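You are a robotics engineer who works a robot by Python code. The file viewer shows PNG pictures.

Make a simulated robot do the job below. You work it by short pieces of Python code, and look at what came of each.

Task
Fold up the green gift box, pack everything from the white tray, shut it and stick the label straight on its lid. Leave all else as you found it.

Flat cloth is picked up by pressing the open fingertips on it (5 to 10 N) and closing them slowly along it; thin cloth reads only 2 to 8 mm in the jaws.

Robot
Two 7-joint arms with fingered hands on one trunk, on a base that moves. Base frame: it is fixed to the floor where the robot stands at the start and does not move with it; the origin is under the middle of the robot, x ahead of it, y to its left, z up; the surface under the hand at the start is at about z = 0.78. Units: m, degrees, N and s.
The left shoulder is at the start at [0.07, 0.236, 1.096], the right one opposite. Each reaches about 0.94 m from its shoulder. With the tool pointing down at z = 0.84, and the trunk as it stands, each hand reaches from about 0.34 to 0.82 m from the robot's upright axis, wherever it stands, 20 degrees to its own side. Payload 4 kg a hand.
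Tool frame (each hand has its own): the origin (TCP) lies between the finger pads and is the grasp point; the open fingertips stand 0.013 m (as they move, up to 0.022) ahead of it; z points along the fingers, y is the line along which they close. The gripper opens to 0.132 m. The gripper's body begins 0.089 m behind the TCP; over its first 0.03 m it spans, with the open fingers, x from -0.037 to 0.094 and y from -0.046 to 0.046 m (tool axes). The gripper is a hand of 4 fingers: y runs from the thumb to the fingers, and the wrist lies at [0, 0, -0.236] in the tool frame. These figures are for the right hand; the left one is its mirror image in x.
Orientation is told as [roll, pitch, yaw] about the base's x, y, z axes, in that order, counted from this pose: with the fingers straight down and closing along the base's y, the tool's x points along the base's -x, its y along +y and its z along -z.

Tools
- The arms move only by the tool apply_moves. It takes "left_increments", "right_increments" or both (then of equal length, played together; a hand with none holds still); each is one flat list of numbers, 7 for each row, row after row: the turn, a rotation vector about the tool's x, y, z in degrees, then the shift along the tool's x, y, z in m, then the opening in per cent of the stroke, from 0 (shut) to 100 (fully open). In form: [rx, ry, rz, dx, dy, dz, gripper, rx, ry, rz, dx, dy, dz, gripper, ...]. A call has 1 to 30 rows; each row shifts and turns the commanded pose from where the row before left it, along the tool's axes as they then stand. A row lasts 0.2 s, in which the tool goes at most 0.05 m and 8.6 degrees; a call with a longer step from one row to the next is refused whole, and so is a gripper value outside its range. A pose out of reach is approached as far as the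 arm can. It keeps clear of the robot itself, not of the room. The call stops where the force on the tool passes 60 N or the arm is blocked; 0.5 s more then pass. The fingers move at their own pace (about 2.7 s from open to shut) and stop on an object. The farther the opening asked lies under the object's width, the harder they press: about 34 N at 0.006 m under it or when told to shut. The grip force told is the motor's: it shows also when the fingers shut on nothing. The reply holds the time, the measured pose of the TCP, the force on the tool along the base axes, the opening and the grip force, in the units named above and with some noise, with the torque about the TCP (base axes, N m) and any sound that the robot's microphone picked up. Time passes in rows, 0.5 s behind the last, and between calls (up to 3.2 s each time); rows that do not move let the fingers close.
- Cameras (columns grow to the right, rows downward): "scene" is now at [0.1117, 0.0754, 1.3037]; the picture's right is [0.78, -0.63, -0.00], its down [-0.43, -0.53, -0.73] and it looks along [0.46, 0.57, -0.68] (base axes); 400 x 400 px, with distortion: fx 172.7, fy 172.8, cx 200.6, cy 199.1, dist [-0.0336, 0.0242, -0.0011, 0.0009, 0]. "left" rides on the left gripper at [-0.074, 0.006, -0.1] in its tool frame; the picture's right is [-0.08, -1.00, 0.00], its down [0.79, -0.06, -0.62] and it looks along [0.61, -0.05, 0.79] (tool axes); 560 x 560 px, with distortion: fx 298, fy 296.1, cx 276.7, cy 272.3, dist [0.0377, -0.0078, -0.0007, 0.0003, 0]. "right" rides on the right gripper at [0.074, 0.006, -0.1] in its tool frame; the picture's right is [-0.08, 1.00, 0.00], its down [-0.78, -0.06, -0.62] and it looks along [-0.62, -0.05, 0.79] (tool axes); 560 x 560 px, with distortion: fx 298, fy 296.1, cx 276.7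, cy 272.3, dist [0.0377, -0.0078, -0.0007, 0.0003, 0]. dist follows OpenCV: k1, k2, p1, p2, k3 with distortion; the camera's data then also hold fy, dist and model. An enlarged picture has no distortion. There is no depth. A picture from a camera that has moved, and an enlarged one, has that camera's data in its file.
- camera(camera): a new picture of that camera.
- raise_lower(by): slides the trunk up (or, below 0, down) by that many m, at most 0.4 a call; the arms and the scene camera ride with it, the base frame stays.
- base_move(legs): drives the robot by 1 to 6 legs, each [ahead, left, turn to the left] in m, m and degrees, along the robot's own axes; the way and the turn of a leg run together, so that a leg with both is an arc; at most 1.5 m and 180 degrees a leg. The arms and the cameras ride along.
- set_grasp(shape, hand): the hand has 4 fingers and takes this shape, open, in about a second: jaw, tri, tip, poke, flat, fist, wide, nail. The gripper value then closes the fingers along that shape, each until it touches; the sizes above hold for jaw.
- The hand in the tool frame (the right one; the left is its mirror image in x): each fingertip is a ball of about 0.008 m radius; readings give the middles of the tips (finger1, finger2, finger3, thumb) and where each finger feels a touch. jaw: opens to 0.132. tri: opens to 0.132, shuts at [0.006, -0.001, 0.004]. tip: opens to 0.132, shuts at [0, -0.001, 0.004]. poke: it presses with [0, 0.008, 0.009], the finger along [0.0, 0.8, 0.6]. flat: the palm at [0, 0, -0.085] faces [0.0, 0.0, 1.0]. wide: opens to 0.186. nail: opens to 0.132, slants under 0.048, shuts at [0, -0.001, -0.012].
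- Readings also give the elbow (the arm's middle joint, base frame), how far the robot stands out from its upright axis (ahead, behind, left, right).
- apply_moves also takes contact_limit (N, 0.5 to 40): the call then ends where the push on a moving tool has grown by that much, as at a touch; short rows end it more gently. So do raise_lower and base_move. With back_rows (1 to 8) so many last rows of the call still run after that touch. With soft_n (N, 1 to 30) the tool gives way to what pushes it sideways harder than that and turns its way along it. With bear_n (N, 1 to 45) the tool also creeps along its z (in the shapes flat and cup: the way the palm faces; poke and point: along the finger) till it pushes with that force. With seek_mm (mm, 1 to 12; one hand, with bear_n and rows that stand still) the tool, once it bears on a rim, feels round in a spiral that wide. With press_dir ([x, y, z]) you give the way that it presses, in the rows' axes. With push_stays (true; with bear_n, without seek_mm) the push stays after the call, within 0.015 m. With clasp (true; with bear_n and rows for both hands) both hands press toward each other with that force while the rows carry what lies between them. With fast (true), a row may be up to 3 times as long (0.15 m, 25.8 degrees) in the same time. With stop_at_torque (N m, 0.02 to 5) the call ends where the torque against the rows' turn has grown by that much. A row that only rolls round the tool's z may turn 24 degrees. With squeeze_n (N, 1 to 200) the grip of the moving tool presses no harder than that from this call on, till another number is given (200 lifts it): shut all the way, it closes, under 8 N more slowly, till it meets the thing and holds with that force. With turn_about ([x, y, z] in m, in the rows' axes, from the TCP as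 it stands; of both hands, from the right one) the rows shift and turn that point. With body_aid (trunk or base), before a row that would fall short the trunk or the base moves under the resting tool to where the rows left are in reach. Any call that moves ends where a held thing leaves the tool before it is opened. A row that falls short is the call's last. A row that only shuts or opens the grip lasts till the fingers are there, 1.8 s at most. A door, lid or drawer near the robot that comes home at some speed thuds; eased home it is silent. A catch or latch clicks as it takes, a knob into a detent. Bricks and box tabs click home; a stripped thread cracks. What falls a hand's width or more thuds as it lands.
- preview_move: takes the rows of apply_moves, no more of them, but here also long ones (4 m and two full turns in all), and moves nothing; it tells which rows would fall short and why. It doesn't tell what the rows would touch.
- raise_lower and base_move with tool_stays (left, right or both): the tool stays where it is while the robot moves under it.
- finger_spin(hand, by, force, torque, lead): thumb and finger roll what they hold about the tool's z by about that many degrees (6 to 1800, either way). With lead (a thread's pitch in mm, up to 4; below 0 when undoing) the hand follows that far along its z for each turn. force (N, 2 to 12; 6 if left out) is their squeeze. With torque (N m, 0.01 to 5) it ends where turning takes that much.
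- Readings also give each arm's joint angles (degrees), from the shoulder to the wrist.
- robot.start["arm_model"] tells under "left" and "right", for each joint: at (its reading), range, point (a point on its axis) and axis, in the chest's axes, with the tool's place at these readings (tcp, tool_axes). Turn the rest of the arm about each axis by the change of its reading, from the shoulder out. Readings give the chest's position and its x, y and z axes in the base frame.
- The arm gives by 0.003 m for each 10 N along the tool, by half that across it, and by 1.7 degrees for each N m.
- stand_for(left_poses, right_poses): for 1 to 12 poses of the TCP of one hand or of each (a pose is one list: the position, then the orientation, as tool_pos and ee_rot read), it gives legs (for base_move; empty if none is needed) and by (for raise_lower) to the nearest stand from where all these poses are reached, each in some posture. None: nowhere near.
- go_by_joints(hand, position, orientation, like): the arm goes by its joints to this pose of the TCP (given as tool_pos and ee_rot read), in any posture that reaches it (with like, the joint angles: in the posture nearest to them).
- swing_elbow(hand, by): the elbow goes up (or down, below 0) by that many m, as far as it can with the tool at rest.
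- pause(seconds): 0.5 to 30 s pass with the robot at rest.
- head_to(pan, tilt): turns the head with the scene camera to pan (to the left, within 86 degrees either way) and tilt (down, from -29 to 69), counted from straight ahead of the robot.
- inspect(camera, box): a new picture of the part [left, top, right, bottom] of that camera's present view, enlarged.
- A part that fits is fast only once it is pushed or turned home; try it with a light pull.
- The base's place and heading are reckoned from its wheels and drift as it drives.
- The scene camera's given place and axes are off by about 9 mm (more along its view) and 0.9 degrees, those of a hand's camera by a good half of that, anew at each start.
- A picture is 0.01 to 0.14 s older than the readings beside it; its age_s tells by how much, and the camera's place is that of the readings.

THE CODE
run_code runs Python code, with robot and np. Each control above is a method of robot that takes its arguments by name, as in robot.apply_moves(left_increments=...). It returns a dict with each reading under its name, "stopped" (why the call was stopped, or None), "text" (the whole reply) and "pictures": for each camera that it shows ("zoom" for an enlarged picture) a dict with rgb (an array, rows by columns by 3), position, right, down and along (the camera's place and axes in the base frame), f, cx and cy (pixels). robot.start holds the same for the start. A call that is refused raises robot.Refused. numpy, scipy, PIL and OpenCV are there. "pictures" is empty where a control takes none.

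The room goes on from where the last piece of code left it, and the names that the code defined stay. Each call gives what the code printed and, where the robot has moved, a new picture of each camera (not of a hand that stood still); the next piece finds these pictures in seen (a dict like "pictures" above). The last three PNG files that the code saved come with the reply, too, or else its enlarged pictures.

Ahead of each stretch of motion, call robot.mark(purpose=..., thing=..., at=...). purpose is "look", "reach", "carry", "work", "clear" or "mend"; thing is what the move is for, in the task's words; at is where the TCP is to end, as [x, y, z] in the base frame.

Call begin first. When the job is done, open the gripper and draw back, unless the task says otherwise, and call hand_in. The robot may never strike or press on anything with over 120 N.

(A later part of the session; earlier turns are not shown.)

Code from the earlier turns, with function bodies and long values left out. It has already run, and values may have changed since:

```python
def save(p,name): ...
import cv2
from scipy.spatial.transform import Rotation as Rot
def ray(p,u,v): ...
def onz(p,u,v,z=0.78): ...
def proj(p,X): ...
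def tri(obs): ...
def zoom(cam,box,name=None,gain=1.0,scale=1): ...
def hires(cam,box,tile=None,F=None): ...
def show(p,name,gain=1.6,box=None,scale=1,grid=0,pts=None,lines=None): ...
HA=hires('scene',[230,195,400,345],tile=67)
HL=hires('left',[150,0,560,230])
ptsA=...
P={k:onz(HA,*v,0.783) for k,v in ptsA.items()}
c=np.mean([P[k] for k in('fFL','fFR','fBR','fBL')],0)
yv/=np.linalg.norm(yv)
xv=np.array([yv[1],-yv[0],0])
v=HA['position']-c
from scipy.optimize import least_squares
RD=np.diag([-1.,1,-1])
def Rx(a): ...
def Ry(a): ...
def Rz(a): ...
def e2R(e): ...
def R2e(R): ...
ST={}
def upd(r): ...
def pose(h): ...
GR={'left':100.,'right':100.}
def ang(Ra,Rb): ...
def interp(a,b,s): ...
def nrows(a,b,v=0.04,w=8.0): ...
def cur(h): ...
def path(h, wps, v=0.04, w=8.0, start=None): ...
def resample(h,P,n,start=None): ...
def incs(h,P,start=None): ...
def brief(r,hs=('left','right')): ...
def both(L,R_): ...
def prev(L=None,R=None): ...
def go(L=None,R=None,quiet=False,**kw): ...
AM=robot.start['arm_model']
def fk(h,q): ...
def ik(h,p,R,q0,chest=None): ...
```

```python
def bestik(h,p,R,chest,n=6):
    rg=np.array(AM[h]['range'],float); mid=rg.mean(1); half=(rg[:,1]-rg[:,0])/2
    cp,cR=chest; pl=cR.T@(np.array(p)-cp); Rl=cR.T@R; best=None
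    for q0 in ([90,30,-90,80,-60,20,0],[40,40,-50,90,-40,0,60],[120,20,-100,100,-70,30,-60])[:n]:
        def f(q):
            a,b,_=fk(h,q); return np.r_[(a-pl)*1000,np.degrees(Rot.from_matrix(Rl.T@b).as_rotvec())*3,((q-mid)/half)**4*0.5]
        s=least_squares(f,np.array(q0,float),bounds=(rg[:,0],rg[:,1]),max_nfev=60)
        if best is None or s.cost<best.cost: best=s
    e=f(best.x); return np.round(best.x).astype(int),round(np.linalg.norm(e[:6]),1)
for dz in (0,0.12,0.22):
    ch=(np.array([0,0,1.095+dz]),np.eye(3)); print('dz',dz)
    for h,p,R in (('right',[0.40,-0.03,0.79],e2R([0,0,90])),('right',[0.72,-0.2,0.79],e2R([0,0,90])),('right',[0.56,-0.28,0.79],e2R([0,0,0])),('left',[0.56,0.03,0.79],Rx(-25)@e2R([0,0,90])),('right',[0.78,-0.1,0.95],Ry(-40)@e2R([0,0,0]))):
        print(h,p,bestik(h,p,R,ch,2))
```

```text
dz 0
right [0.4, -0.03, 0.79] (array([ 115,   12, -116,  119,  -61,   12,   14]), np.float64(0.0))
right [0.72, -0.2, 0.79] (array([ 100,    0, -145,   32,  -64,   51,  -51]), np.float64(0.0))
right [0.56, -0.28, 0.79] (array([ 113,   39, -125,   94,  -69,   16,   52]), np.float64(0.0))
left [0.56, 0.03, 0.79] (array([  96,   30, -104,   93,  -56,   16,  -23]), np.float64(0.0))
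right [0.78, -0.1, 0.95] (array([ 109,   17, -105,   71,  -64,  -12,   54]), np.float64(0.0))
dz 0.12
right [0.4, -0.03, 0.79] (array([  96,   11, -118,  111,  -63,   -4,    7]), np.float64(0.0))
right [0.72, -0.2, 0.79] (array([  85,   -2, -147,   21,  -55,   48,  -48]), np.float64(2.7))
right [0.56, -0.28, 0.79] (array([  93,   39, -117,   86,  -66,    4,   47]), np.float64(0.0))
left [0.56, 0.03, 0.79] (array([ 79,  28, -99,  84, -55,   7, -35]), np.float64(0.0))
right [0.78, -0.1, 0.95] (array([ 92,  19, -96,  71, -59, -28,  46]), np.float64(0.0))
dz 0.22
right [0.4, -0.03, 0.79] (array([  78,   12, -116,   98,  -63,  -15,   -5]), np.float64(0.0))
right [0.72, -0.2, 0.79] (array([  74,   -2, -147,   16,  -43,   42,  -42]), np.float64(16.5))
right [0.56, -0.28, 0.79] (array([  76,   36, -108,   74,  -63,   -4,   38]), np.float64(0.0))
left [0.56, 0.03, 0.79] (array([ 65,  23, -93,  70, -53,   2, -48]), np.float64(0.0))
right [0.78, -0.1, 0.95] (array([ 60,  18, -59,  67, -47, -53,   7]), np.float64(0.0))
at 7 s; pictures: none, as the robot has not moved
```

```python
RL=Rx(-25)@e2R([0,0,90]); 
q,e=bestik('left',[0.46,0.24,0.97],RL,(np.array([0,0,1.095]),np.eye(3))); print(q,e)
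robot.mark(purpose="reach", thing="green gift box", at=[0.46,0.24,0.97])
r=upd(robot.go_by_joints(hand='left',position=[0.46,0.24,0.97],orientation=[float(x) for x in R2e(RL)],like=[float(x) for x in q])); brief(r)
RR=Rx(15)@e2R([0,0,90])
P=path('right',[([0.50,0.02,0.95],Rz(25)@pose('right')[1],100),([0.40,-0.17,0.96],RR,100)])
prev(R=P)
```

```text
[ 135   62 -119  114  -71   39  -32] 0.0
t 12.5 stopped: None
  left [0.4597 0.24   0.9702]  rot [0.1, 25.0, 89.9] F [0.8, -0.6, -0.4] w 0.1319 g 0.1 q [ 140   61 -123  116  -68   40  -30]
  right [0.5574 0.054  0.9163]  rot [-0.1, 0.1, 0.0] F [0.8, 0.7, -0.2] w 0.1318 g 0.0 q [ 116   -4 -106   69  -84   30   71]
every row is in reach
right fingertips at the last pose, as now bent (base frame): [[0.324, -0.192, 0.95], [0.324, -0.17, 0.956], [0.324, -0.148, 0.962], [0.473, -0.17, 0.957]]
at 12 s; pictures: scene, left
```

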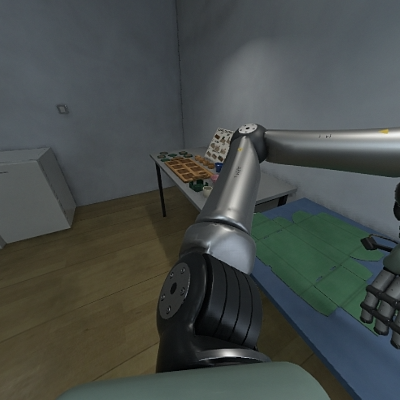

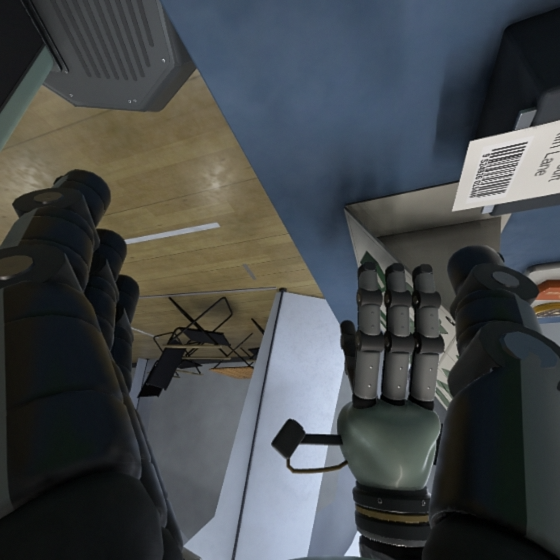

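```python
HLab=hires('left',[420,0,560,260],tile=140); show(HLab,'a.png',1.3,grid=100,scale=0.8)
zoom('left',[466,240,560,334],'b.png',1.5)
robot.mark(purpose="reach", thing="green gift box", at=[0.40,-0.17,0.96])
r=go(R=P)
stand=c[:2]-0.53*xv[:2]; print(stand)
```

```text
t 16.3 stopped: None
  right [ 0.3983 -0.1703  0.9599]  rot [0.1, -15.0, 89.9] F [0.3, 0.1, -0.6] w 0.1318 g 0.1 q [ 141   53 -118  131  -65   35   -7]
  | right joints allow a turn about the tool's z of: [180.0, -160.0]
[0.0071 0.3515]
at 16 s; pictures: scene, right, a.png, b.png
```

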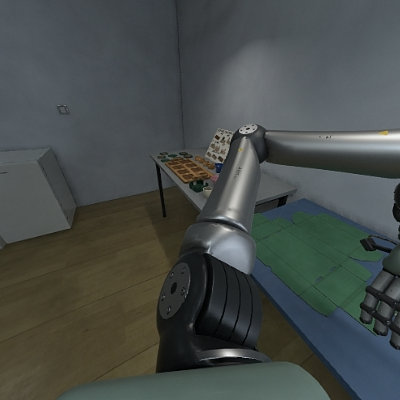

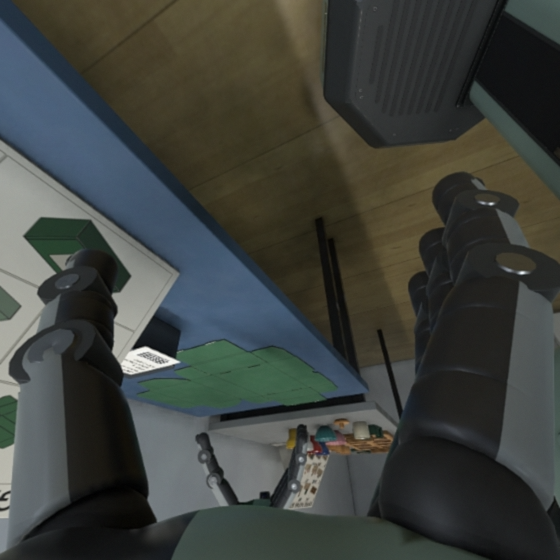

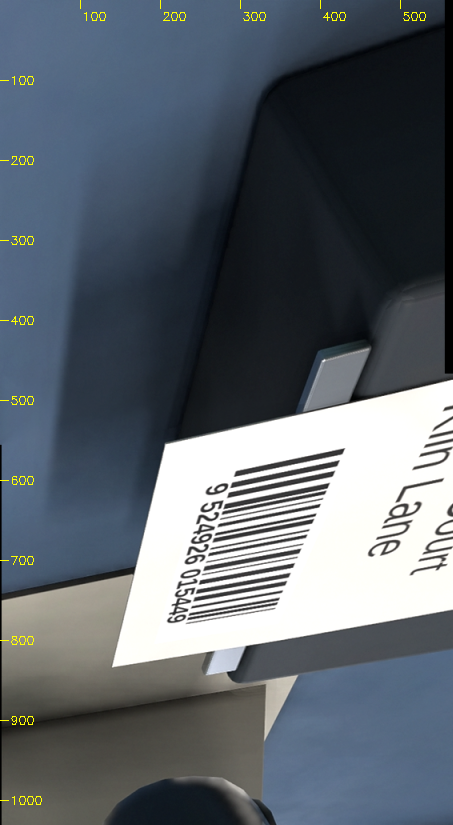

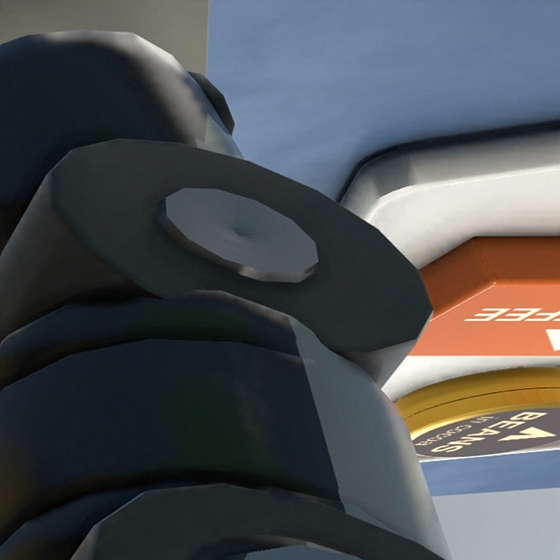

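```python
def leg_to(x,y,th):
    x0,y0,h0=ST['robot x, y, heading']; d=Rz(-h0)[:2,:2]@np.array([x-x0,y-y0]); t=np.radians(th-h0)
    V=np.eye(2) if abs(t)<1e-6 else np.array([[np.sin(t)/t,-(1-np.cos(t))/t],[(1-np.cos(t))/t,np.sin(t)/t]])
    a=np.linalg.solve(V,d); return [float(a[0]),float(a[1]),float(th-h0)]
lg=leg_to(stand[0],stand[1],25.1); print(lg)
robot.mark(purpose="reach", thing="green gift box", at=[0.44,0.37,0.96])
r=upd(robot.base_move(legs=[lg])); brief(r); print(ST['robot x, y, heading'],ST['stands out'])
robot.mark(purpose="look", thing="green gift box", at=ST['right_tool_pos'])
r=upd(robot.head_to(pan=0,tilt=50)); print(ST['head pan, tilt'])
```

```text
[0.08649496543799466, 0.3429102924014182, 25.200000000000003]
t 18.9 stopped: None
  left [0.3157 0.7659 0.9699]  rot [0.1, 25.1, 115.9] F [-0.2, 0.4, -0.3] w 0.1319 g 0.1 q [ 140   62 -124  116  -68   40  -30]
  right [0.4408 0.3712 0.9602]  rot [0.0, -15.0, 115.9] F [0.4, 0.2, -0.2] w 0.1318 g 0.0 q [ 141   53 -117  131  -65   35   -7]
[0.0085, 0.354, 25.8] [0.548, 0.288, 0.61, 0.572]
[0.1, 49.9]
at 21 s; pictures: scene, right, left
```

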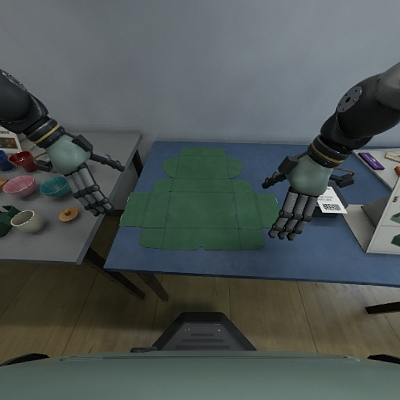

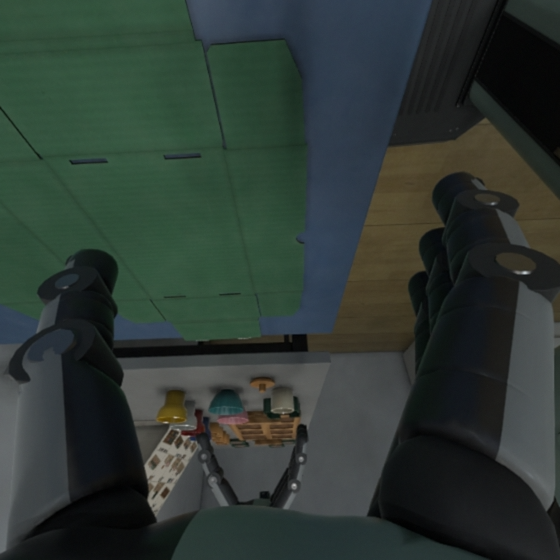

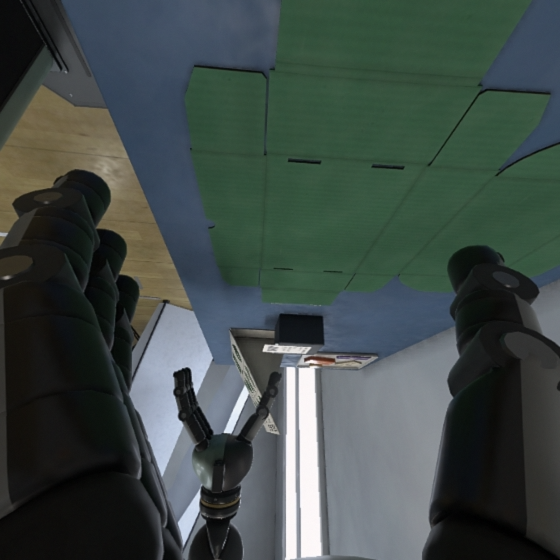

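```python
HS=hires('scene',[112,140,290,258],tile=67); show(HS,'a.png',1.8,grid=100)
HR1=hires('right',[0,0,350,350],tile=187); show(HR1,'b.png',1.8,grid=100)
HL1=hires('left',[170,0,560,320],tile=187); show(HL1,'c.png',1.8,grid=100)
print(HS['rgb'].shape,HR1['rgb'].shape,HL1['rgb'].shape)
ST1=dict(ST)
```

```text
(706, 1062, 3) (1042, 1042, 3) (953, 1159, 3)
at 21 s; pictures: a.png, b.png, c.png
```

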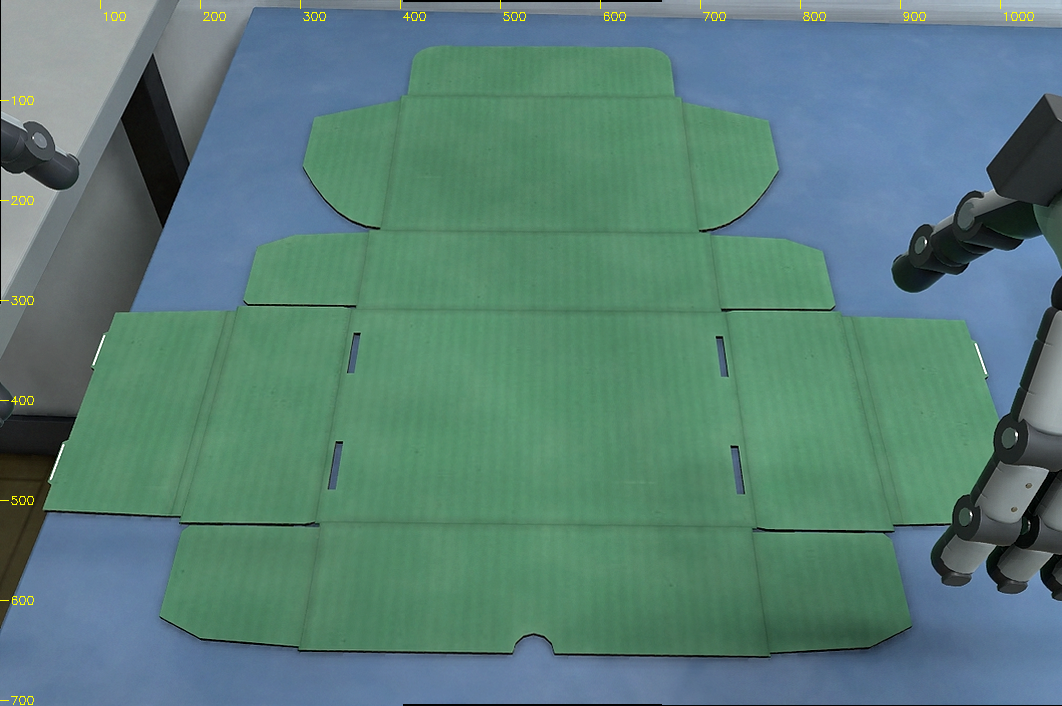

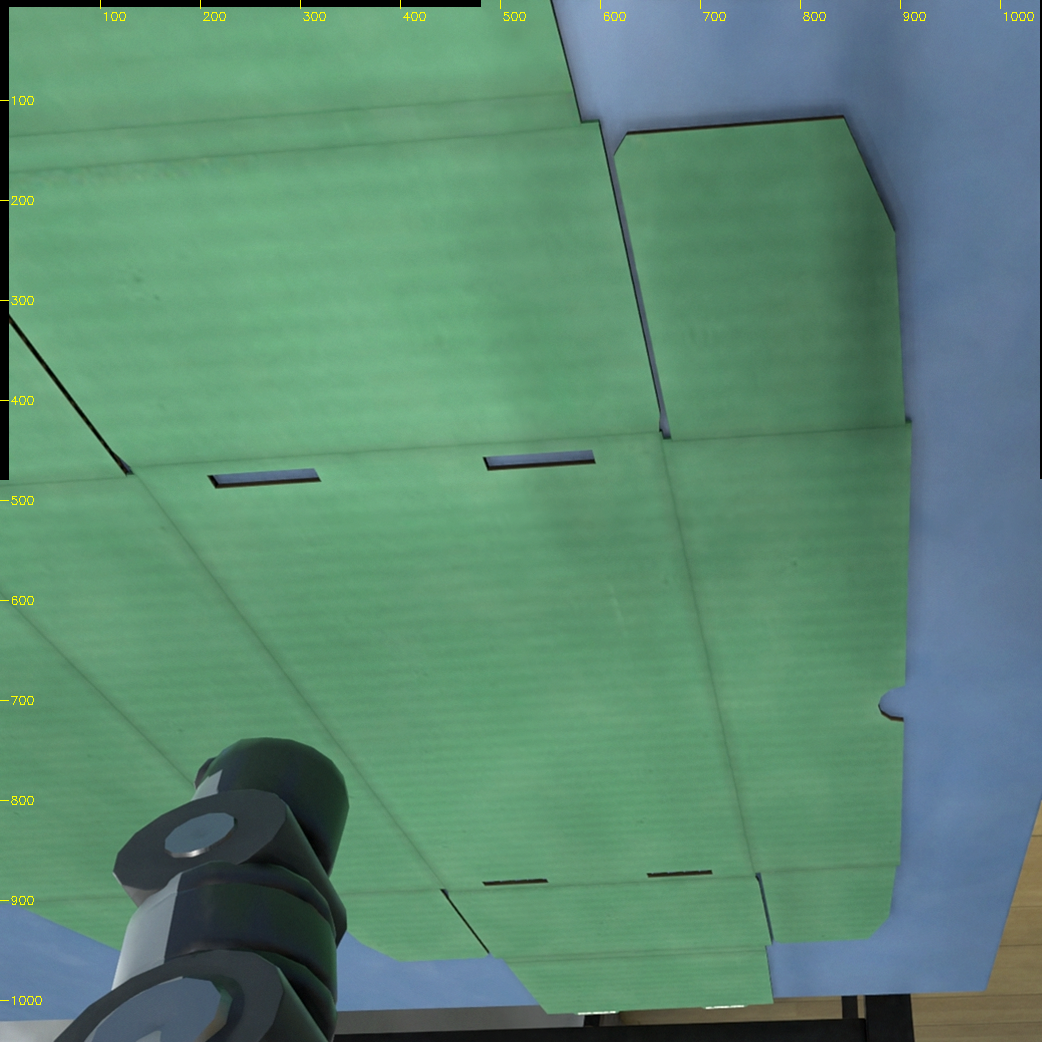

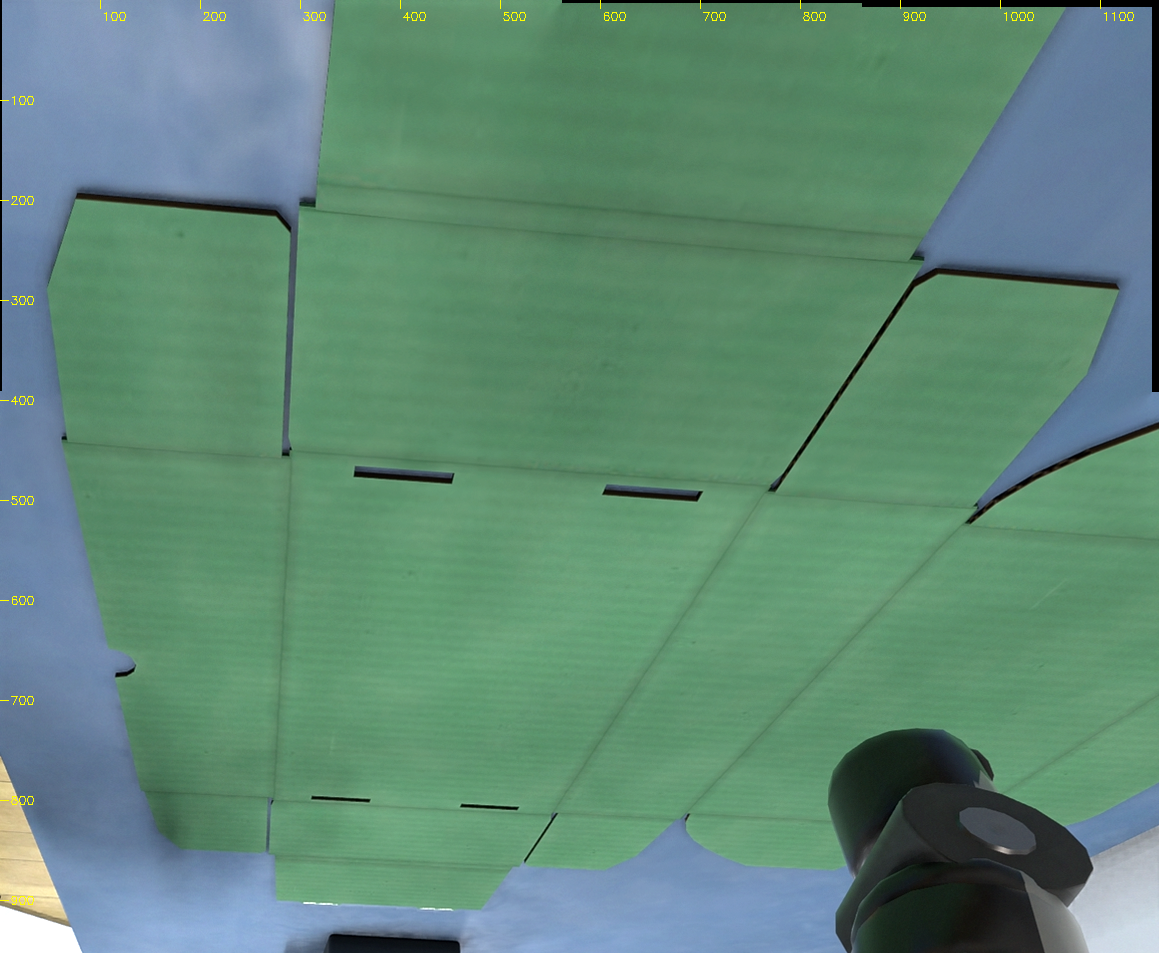

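```python
oS=dict(fFL=(319,521),fFR=(753,527),fBL=(356,308),fBR=(721,311),sFLa=(339.5,441),sFLb=(332,489),sBLa=(357.5,333),sBLb=(351,373),sFRa=(734,446),sFRb=(741,494),sBRa=(719.5,336),sBRb=(725,377),
 frontL=(298,650),frontR=(770,656),notch1=(512,653),notch2=(555,654),earFL_tipout=(160,616),earFL_mid=(200,638),earFR_tipout=(912,627),earFR_mid=(870,647),sL_f=(180,522),sR_f=(894,530),sL_b=(237,306),sR_b=(841,313),
 earBL1=(257,246),earBLmid=(297,235),earBR1=(822,250),lidBL=(380,229),lidBR=(699,231),lidTL=(401,96),lidTR=(681,98),wingL1=(314,118),wingL2=(303,166),wingR1=(769,121),wingR2=(778,170),sLi_f=(44,510),sLi_b=(115,313),sRi_b=(966,320))
oR=dict(fFR=(665,436),fBR=(132,472),sFRa=(485.5,463.5),sFRb=(593.5,456.5),sBRa=(211,482),sBRb=(318,475),frontR=(912,423),earFR_tipout=(845,118),earFR_mid=(896,231),sR_f=(599,122),notch1=(903,721),notch2=(904,686),frontL=(900,863),fFL=(756,872),fBL=(441,888),sLi_f=(773,1003),sLi_b=(547,1013))
oL=dict(fFL=(290,456),fBL=(770,491),sFLb=(354,471),sFLa=(453,478.5),sBLb=(603.5,489.5),sBLa=(700.5,496.5),frontL=(62,440),earFL_tipout=(76,198),earFL_mid=(47,287),sL_f=(300,207),sL_b=(924,261),earBL1=(1118,290),earBLmid=(1087,374),lidBL=(966,524),notch1=(105,648),notch2=(115,678),frontR=(145,791),fFR=(273,799),fBR=(556,813),lidBR=(685,820),sRi_b=(482,909))
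oA={k:v for k,v in ptsA.items() if k in oS}
def adj(p,x):
    # x: shift (camera axes, m) and rotation vector (camera axes, rad)
    C=np.array([p['right'],p['down'],p['along']]).T; U,_,Vt=np.linalg.svd(C); C=U@Vt
    C2=C@Rot.from_rotvec(x[3:]).as_matrix(); q=dict(p)
    q.update(position=np.array(p['position'])+C@x[:3],right=C2[:,0],down=C2[:,1],along=C2[:,2]); return q
names=list(oS); views=[(HS,oS,[.006,.006,.009,.01,.01,.01]),(HR1,oR,[.003,.003,.004,.006,.006,.006]),(HL1,oL,[.003,.003,.004,.006,.006,.006]),(HA,oA,[.02,.02,.02,.03,.03,.03])]
X0=np.array([onz(HS,*oS[k],0.783) for k in names])
flo=[names.index(k) for k in names if k[0]=='f' and k[1] in 'FB' or k[:2] in('sF','sB')]
def res(x):
    X=x[24:].reshape(-1,3); o=[]
    for i,(p,ob,sg) in enumerate(views):
        q=adj(p,x[6*i:6*i+6]); idx=[names.index(k) for k in ob]
        o.append(((proj(q,X[idx])-np.array(list(ob.values())))/1.2).ravel()); o.append(x[6*i:6*i+6]/np.array(sg))
    o.append((X[flo,2]-X[flo,2].mean())/0.0002)
    return np.concatenate(o)
s=least_squares(res,np.r_[np.zeros(24),X0.ravel()],x_scale=0.001,loss='soft_l1')
print(s.cost); 
for i in range(4): print(s.x[6*i:6*i+3]*1000,np.degrees(s.x[6*i+3:6*i+6]))
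CAL={'scene':s.x[0:6].copy(),'right':s.x[6:12].copy(),'left':s.x[12:18].copy()}
X=dict(zip(names,s.x[24:].reshape(-1,3)))
c=np.mean([X[k] for k in('fFL','fFR','fBR','fBL')],0)
yv=(X['fFL']-X['fFR']+X['fBL']-X['fBR']); yv[2]=0; yv/=np.linalg.norm(yv); xv=np.array([yv[1],-yv[0],0])
print(c,np.degrees(np.arctan2(xv[1],xv[0])))
for k,v in X.items(): print(k,np.round([(v-c)@xv*1000,(v-c)@yv*1000,(v-c)[2]*1000],1))
```

```text
31.834616449014018
[-2.0498 -4.0719  2.8663] [ 0.1886 -0.4973  0.0946]
[ 0.5668  0.648  -2.3228] [-0.2812  0.6529 -0.2694]
[-0.1598 -1.531   1.4717] [ 0.2683 -0.3982  0.7595]
[-4.0829 -3.0786  0.1796] [ 0.1066 -0.366  -0.0787]
[0.482  0.5858 0.7813] 25.114970376480564
fFL [-84.2 124.6  -0. ]
fFR [ -84.3 -125.6    0. ]
fBL [ 84.2 125.2   0. ]
fBR [  84.3 -124.3   -0. ]
sFLa [-27.  120.5   0. ]
sFLb [-61.7 120.3   0. ]
sBLa [ 61.2 120.8   0. ]
sBLb [ 26.4 120.6   0. ]
sFRa [ -26.8 -120.1    0. ]
sFRb [ -61.  -120.3    0. ]
sBRa [  61.6 -119.6    0. ]
sBRb [  26.9 -119.8    0. ]
frontL [-161.4  123.7   -0.6]
frontR [-160.3 -125.     0. ]
notch1 [-161.5   10.8    0.4]
notch2 [-161.2  -11.9    0.6]
earFL_tipout [-143.4  202.1   -1.2]
earFL_mid [-155.7  177.3   -0.7]
earFR_tipout [-142.3 -202.5   -1.1]
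earFR_mid [-154.7 -177.9   -0.3]
sL_f [-84.7 204.9  -1.2]
sR_f [ -84.  -205.2   -0.7]
sL_b [ 85.5 205.1  -1.6]
sR_b [  84.  -204.5   -0.4]
earBL1 [141.2 203.5   1.1]
earBLmid [155.4 177.5  -0.5]
earBR1 [ 144.6 -201.4   -1.3]
lidBL [160.4 118.1   1.2]
lidBR [ 159.5 -116.6    3.2]
lidTL [330.1 119.5  -4.1]
lidTR [ 328.8 -115.    -4.4]
wingL1 [296.9 187.7  -2.9]
wingL2 [225.7 183.7   5.3]
wingR1 [ 290.7 -182.3    1.1]
wingR2 [ 234.3 -182.6   -1.4]
sLi_f [-79.4 285.9   1.3]
sLi_b [ 76.  288.3   0.4]
sRi_b [  77.4 -286.3   -0.8]
at 21 s; pictures: none, as the robot has not moved
```

```python
BOX={'c':np.array([c[0],c[1],0.779]),'th':25.1}
def RB(): return Rz(BOX['th'])
def B(x,y,z): return BOX['c']+RB()@np.array([x,y,z])
def toB(p): return RB().T@(np.array(p)-BOX['c'])
def OR(yaw=90,lx=0,ly=0):
    # box-frame orientation: lx>0 fingers point toward +X, ly>0 fingers point toward +Y
    return RB()@Ry(-lx)@Rx(ly)@e2R([0,0,yaw])
def cal(p,cam): return adj(p,CAL[cam])
def mark(purpose,thing,at): robot.mark(purpose=purpose,thing=thing,at=[round(float(a),4) for a in at])
print(toB(pose('left')[0]),toB(pose('right')[0]))
mark('reach','green gift box',B(-0.14,-0.06,0.07))
r=upd(robot.set_grasp(shape='nail',hand='right')); brief(r,['right']); print(ST['right_fingertips']); GR['right']=100
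PL=path('left',[(B(0.0,0.13,0.10),OR(90,0,-30),0,10)])
PR=path('right',[(B(-0.14,-0.07,0.07),OR(90,0,0),30,10)])
prev(PL,PR)
r=go(PL,PR); print(ST['right_fingertips'],ST['left_fingertips'])
```

```text
[-0.0723  0.2333  0.1911] [-0.1284 -0.1764  0.1825]
t 21.9 stopped: None
  right [0.4404 0.3716 0.9615]  box[-128.5 -176.4  182.5] rot [0.0, -15.0, 115.9] F [-0.8, -0.3, -0.3] w 0.1319 g 0.1 q [ 141   53 -117  131  -65   35   -7]
[[0.0233, 0.102, -0.0108], [0.0008, 0.0743, 0.0053], [-0.023, 0.1017, -0.0108], [-0.0001, -0.0757, 0.0049]]
every row is in reach
left fingertips at the last pose, as now bent (base frame): [[0.352, 0.689, 0.863], [0.36, 0.671, 0.874], [0.369, 0.653, 0.886], [0.495, 0.736, 0.876]]
right fingertips at the last pose, as now bent (base frame): [[0.303, 0.399, 0.859], [0.318, 0.431, 0.843], [0.283, 0.44, 0.859], [0.454, 0.495, 0.844]]
t 25.0 stopped: None
  left [0.4258 0.7056 0.8785]  box[ -0.1 132.3  99.5] rot [0.0, 29.9, 115.2] F [0.7, -0.3, -1.1] w 0.0057 g 0.0 q [ 119   47 -121  107  -48   30  -23]
  right [0.3836 0.462  0.8488]  box[-141.6  -70.4   69.8] rot [0.1, 0.1, 114.9] F [0.0, 0.2, 0.5] w 0.0385 g 0.1 q [ 125   20 -115  128  -60   19   16]
  | left joints allow a turn about the tool's z of: [150.0, -200.0]
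  | right joints allow a turn about the tool's z of: [160.0, -190.0]
[[0.023, 0.0985, -0.0087], [0.0005, 0.027, -0.0109], [-0.0229, 0.0996, -0.0092], [-0.0003, -0.0302, -0.0133]] [[-0.0229, 0.0041, 0.0049], [-0.0008, 0.0043, 0.0048], [0.0227, 0.0039, 0.0048], [0.0002, -0.0201, 0.0024]]
at 25 s; pictures: scene, right, left
```

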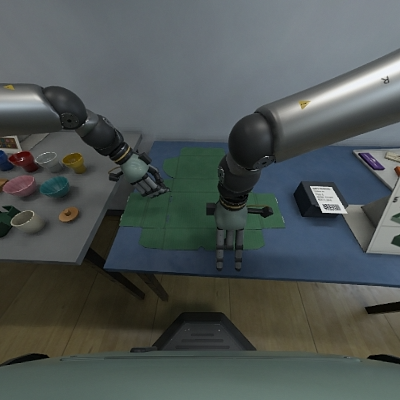

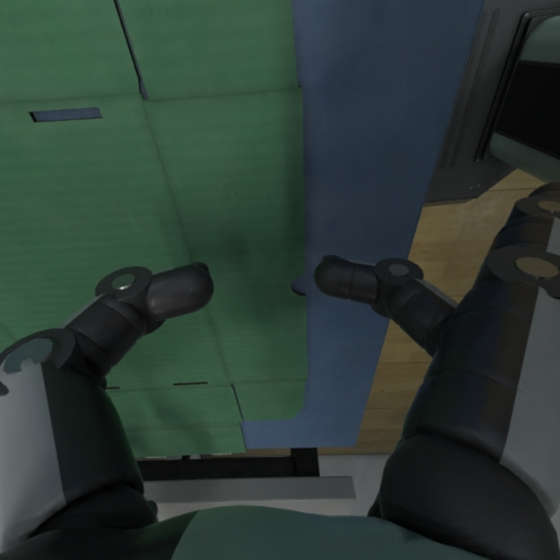

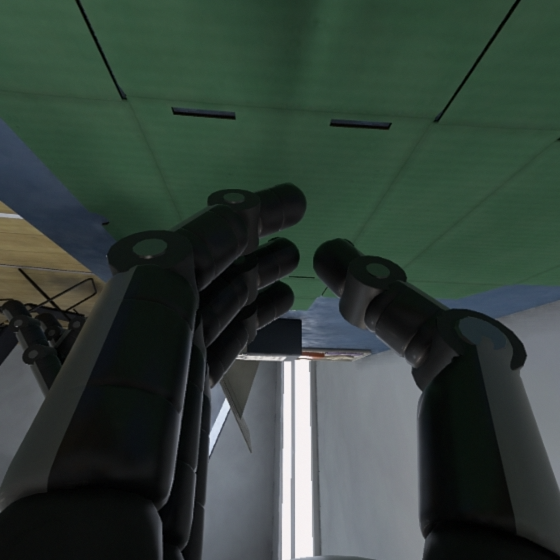

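```python
N1=zoom('right',[305,225,435,355],'a.png',3.0,1.5)
N2=zoom('right',[95,225,225,355],'b.png',3.0,1.5)
N3=zoom('left',[0,280,100,380],'c.png',3.0,1.5)
STN=dict(ST)
```

```text
at 25 s; pictures: a.png, b.png, c.png
```

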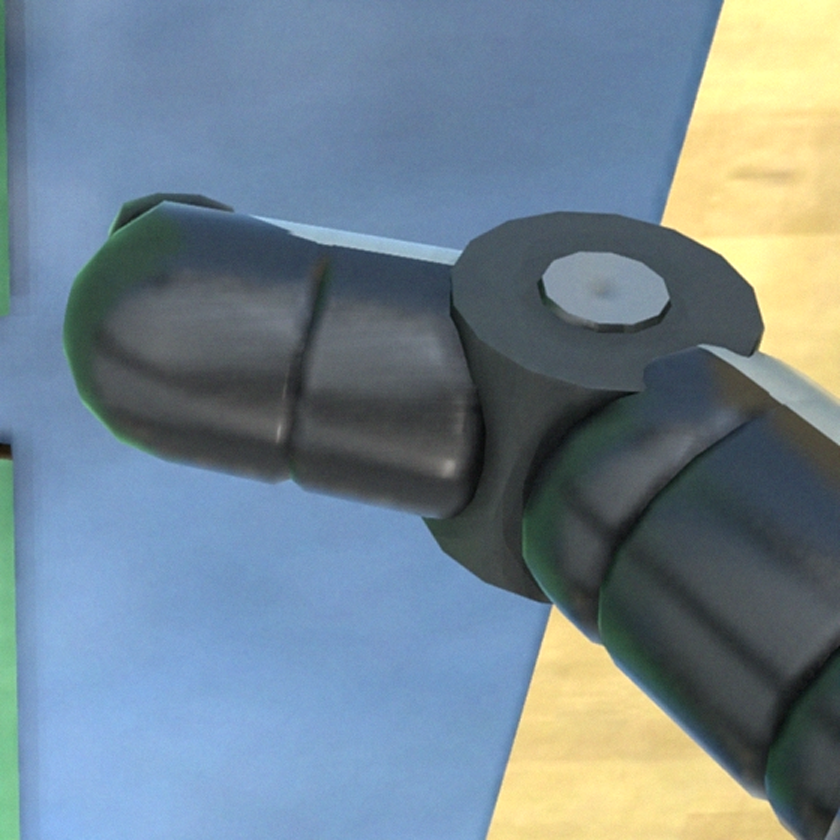

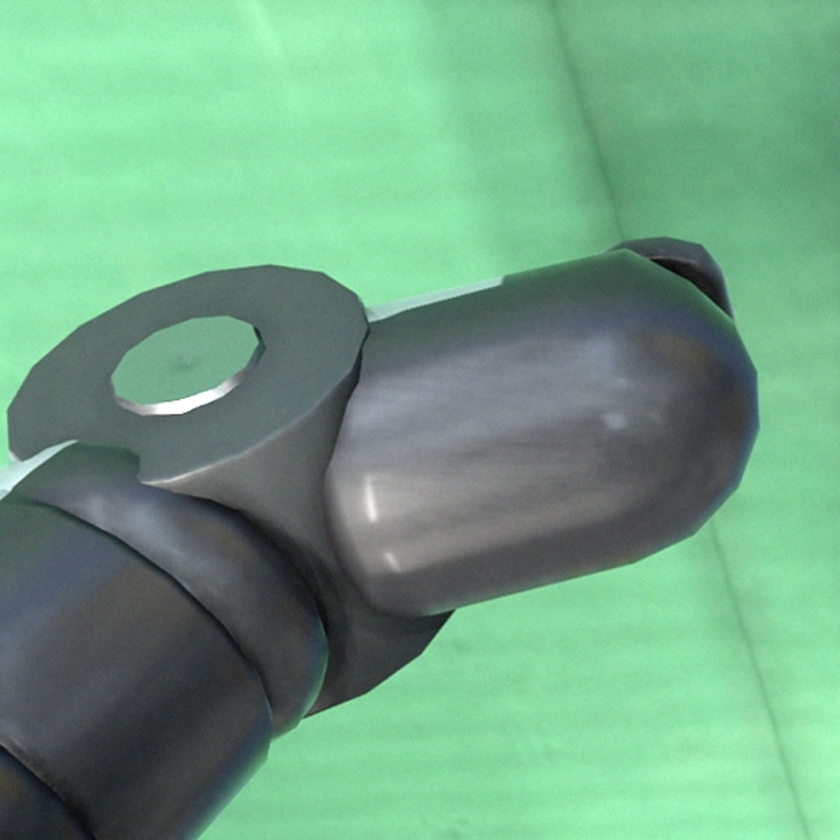

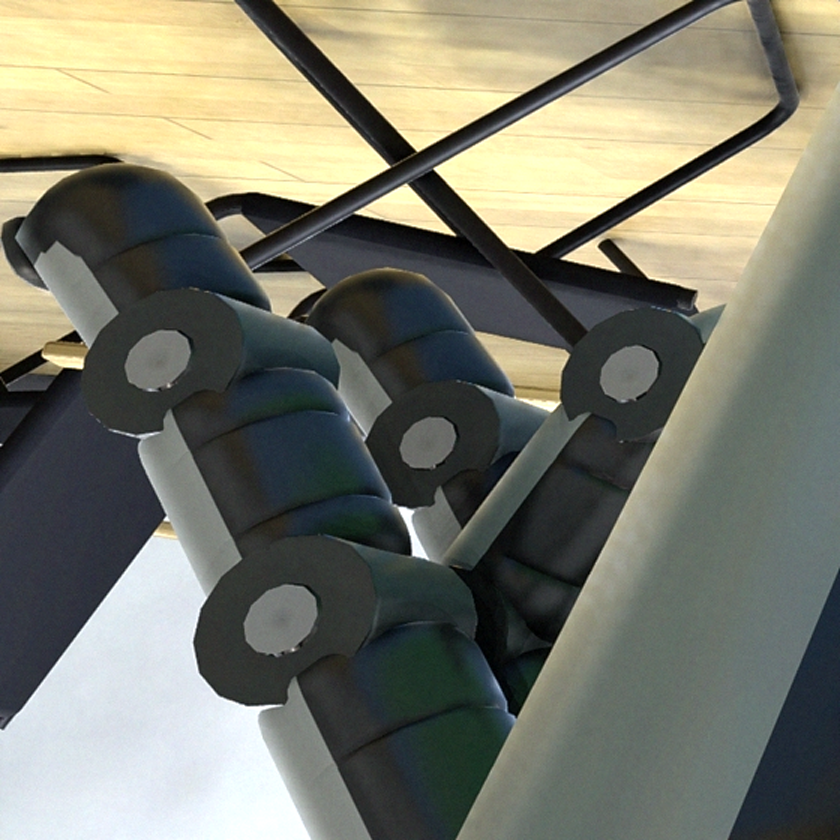

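```python
def tips(h,box=True):
    p,R=pose(h); T=np.array([p+R@np.array(t) for t in ST[h+'_fingertips']])
    return np.array([toB(t) for t in T]) if box else T
def tcp_for(pt,R,off): return np.array(pt)-R@np.array(off)
DOWN=np.array([0,0,-1.])
def pdir(h,d=DOWN): return [float(x) for x in pose(h)[1].T@np.array(d)]
def still(h,n): return [cur(h)]*n
RLh=OR(90,0,-30); RRn=OR(90,0,0)
f1L=[-0.0229,0.0041,0.0049]; f2R=[0.0005,0.027,-0.0109]
pl=tcp_for(B(0.015,0.065,0.0105+0.005),RLh,f1L)
pr=tcp_for(B(-0.178,-0.06,0.010+0.008),RRn,f2R)
mark('reach','green gift box',pl)
r=go(path('left',[(pl,RLh,0,5)]),path('right',[(pr,RRn,30,5)]))
mark('work','green gift box',pl-[0,0,0.005])
r=go(L=still('left',3),bear_n=8,push_stays=True,press_dir=pdir('left'))
print(tips('left')*1000); print(tips('right')*1000)
```

```text
t 26.6 stopped: None
  left [0.4807 0.6378 0.8091]  box[20.9 47.6 30.1] rot [0.1, 29.9, 115.2] F [0.6, 1.1, 0.8] w 0.0 g 33.6 q [ 108   35 -119  101  -40   22  -18]
  right [0.3722 0.4684 0.7869]  box[-149.2  -59.8    7.9] rot [0.1, 0.1, 114.9] F [-0.6, 0.8, -0.4] w 0.0386 g 0.0 q [ 118   15 -119  126  -57   10   18]
  | left joints allow a turn about the tool's z of: [160.0, -200.0]
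  | right joints allow a turn about the tool's z of: [160.0, -190.0]
t 28.0 stopped: None
  left [0.4811 0.6374 0.8036]  box[21.1 47.1 24.6] rot [0.0, 29.8, 115.4] F [0.5, -0.9, 0.3] w 0.0 g 33.8 q [ 108   35 -119  100  -40   22  -18]
  | left_mean force: [-1.21, -0.09, 4.01]
  | left_still pressing with: 8
  | right_mean force: [-0.03, -0.22, -0.03]
  | left joints allow a turn about the tool's z of: [160.0, -200.0]
[[29.3812 67.479  13.0576]
 [ 9.7062 43.5533 17.9427]
 [29.7927 27.0806 36.8863]
 [19.2856 47.5044 24.3515]]
[[-247.6094  -81.49     16.6101]
 [-176.43    -59.9348   18.648 ]
 [-252.5418  -35.6649   20.9391]
 [-119.4273  -59.7322   19.5478]]
at 28 s; pictures: scene, right, left
```

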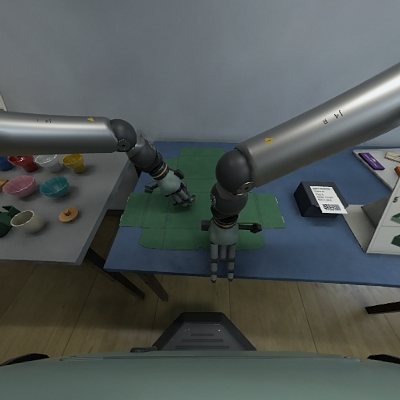

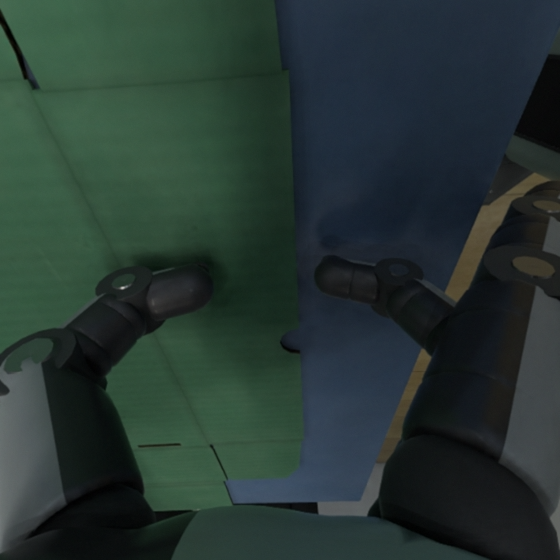

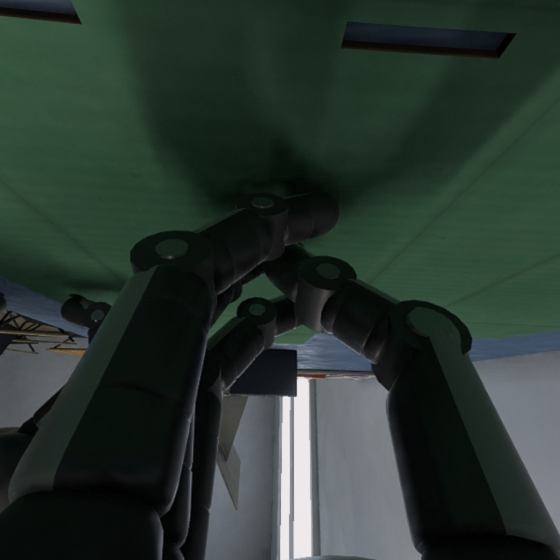

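```python
mark('reach','green gift box',pr-[0,0,0.007])
p,R,g=cur('right')
P=path('right',[(p+RB()@np.array([0.003,0,-0.004]),RRn,30,1)])
r=go(R=P+[P[-1]]*4,bear_n=3)
print(r['text'])
print(tips('left')*1000); print(tips('right')*1000)
zoom('right',[250,215,380,345],'a.png',3.0,1.5)
```

```text
t 30.3 stopped: None
  right [0.3747 0.4701 0.7787]  box[-146.2  -59.3   -0.3] rot [-0.6, -0.5, 115.5] F [0.3, -1.0, 2.6] w 0.039 g 0.0 q [ 117   15 -120  126  -57    8   17]
  | left_mean force: [-1.12, -1.03, 7.4]
  | left_still pressing with: 8
  | left_touch: [[-0.0281, -0.0101, 0.0085], -, -, -]
  | right_mean force: [0.06, 0.1, 1.25]
  | right_touch: [-, -, -, [0.0004, -0.0289, -0.0038]]
  | right joints allow a turn about the tool's z of: [160.0, -190.0]
time_s: 30.3
left_tool_pos: [0.4797, 0.6369, 0.8028]
left_ee_rot: [-0.3, 29.8, 115.2]
left_force: [-2.6, -1.5, 8.3]
left_mean force: [-1.12, -1.03, 7.4]
left_still pressing with: 8
left_wrist_torque: [0.14, 0.04, 0.02]
left_width: 0.0
left_grasp_force: 34.2
left_shape: jaw
left_fingertips: [[-0.0235, -0.007, -0.0015], [-0.0003, 0.0114, 0.0075], [0.0238, -0.0043, 0.0008], [-0.0002, 0.0015, 0.001]]
left_touch: [[-0.0281, -0.0101, 0.0085], -, -, -]
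left_joint angles: [107.3, 34.7, -119.1, 100.5, -40.0, 21.7, -18.3]
left_elbow: [0.1573, 0.8785, 1.1722]
right_tool_pos: [0.3747, 0.4701, 0.7787]
right_ee_rot: [-0.6, -0.5, 115.5]
right_force: [0.3, -1.0, 2.6]
right_mean force: [0.06, 0.1, 1.25]
right_wrist_torque: [0.06, -0.09, 0.01]
right_width: 0.039
right_grasp_force: 0.0
right_shape: nail
right_fingertips: [[0.0234, 0.1023, -0.012], [0.0005, 0.027, -0.0109], [-0.0235, 0.1032, -0.0131], [-0.0001, -0.029, -0.0132]]
right_touch: [-, -, -, [0.0004, -0.0289, -0.0038]]
right_joint angles: [117.2, 15.0, -120.0, 126.0, -56.9, 8.2, 17.1]
right_elbow: [0.4856, 0.248, 1.2408]
right joints allow a turn about the tool's z of: [160.0, -190.0]
trunk travel left (down, up): [-0.575, 0.365]
robot x, y, heading: [0.0085, 0.3539, 25.8]
stands out: [0.602, 0.288, 0.492, 0.377]
chest position: [0.0102, 0.3512, 1.0966]
chest axes: [[0.8995, 0.4368, -0.0025], [-0.4368, 0.8995, -0.0003], [0.0021, 0.0014, 1.0]]
head pan, tilt: [0.1, 49.9]
[[26.5631 68.3894 13.4545]
 [ 8.2535 43.7046 17.091 ]
 [23.9488 26.1894 34.9533]
 [18.1138 46.8911 22.826 ]]
[[-248.4868  -83.4958   10.4235]
 [-173.3411  -60.0688   10.3119]
 [-249.7256  -36.6146   11.9232]
 [-117.3736  -59.1033   13.2033]]
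at 31 s; pictures: scene, right, a.png
```

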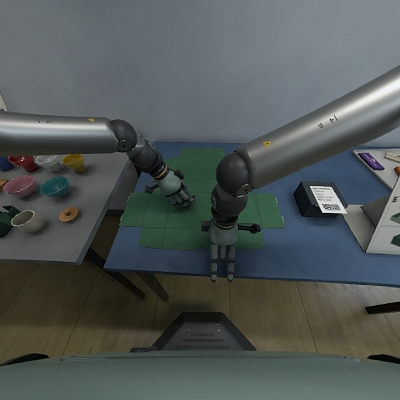

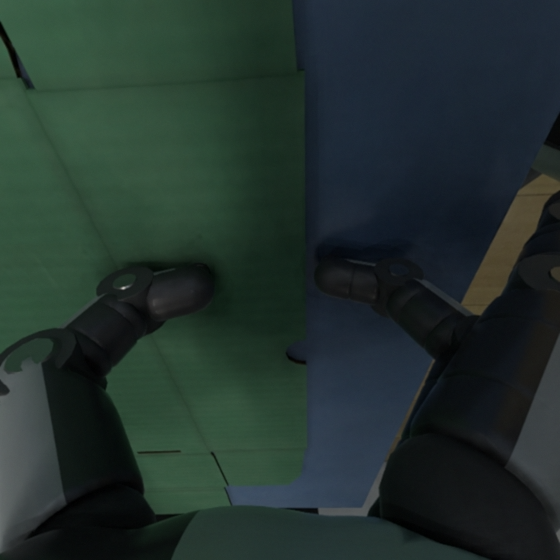

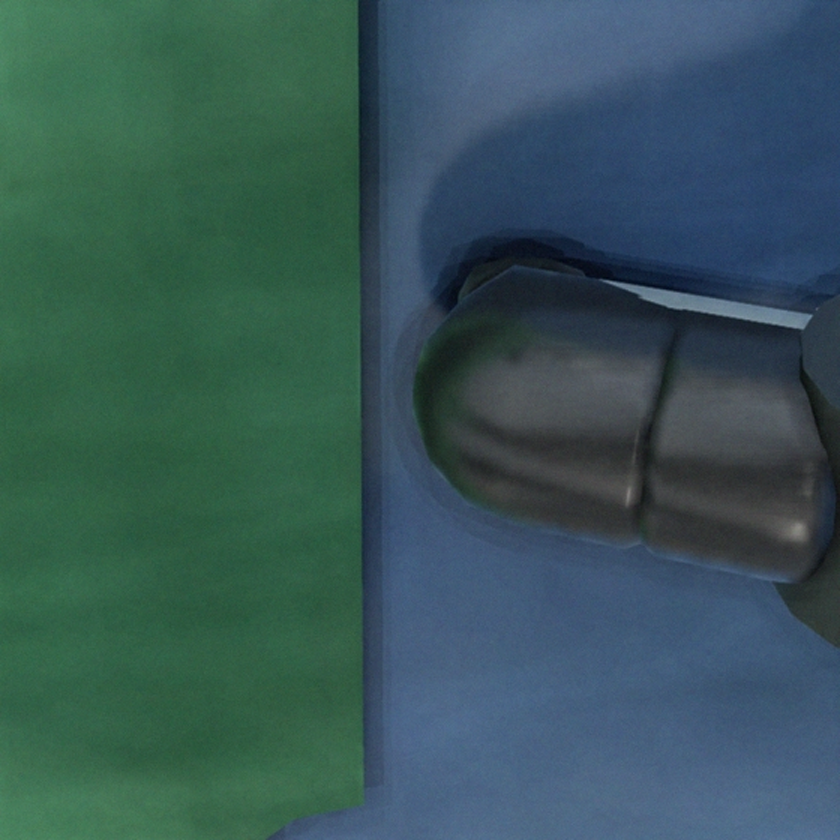

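```python
p,R,g=cur('right')
tgt=p+RB()@np.array([0.012,0,-0.0005])
mark('work','green gift box',tgt)
P=path('right',[(tgt,OR(90,1.2,0),30,4)])
r=go(R=P+[P[-1]]*2,bear_n=3)
print(tips('left')*1000); print(tips('right')*1000)
zoom('right',[250,215,380,345],'a.png',3.0,1.5)
zoom('left',[0,240,200,440],'b.png',3.0,1.5)
```

```text
t 33.2 stopped: None
  right [0.3845 0.4749 0.7795]  box[-135.3  -59.1    0.5] rot [-0.6, 0.0, 115.1] F [-3.7, -1.5, 1.3] w 0.0409 g 0.0 q [ 117   15 -120  124  -57    9   16]
  | left_mean force: [-1.52, -0.69, 8.09]
  | left_still pressing with: 8
  | left_touch: [[-0.0278, -0.0118, 0.007], -, -, -]
  | right_mean force: [-2.46, -2.15, 3.62]
  | right_touch: [-, [-0.0019, 0.0262, -0.0015], -, [-0.0016, -0.0256, -0.0033]]
  | right joints allow a turn about the tool's z of: [160.0, -190.0]
[[29.1716 68.3944 12.5965]
 [ 9.6328 44.2983 16.1677]
 [24.8947 26.5269 32.6438]
 [19.8816 47.8638 22.6205]]
[[-237.7426  -82.4973   11.4281]
 [-165.4224  -59.0973    9.8853]
 [-238.654   -35.5973   12.5186]
 [-106.0456  -59.1973   12.4072]]
at 35 s; pictures: scene, right, a.png, b.png
```

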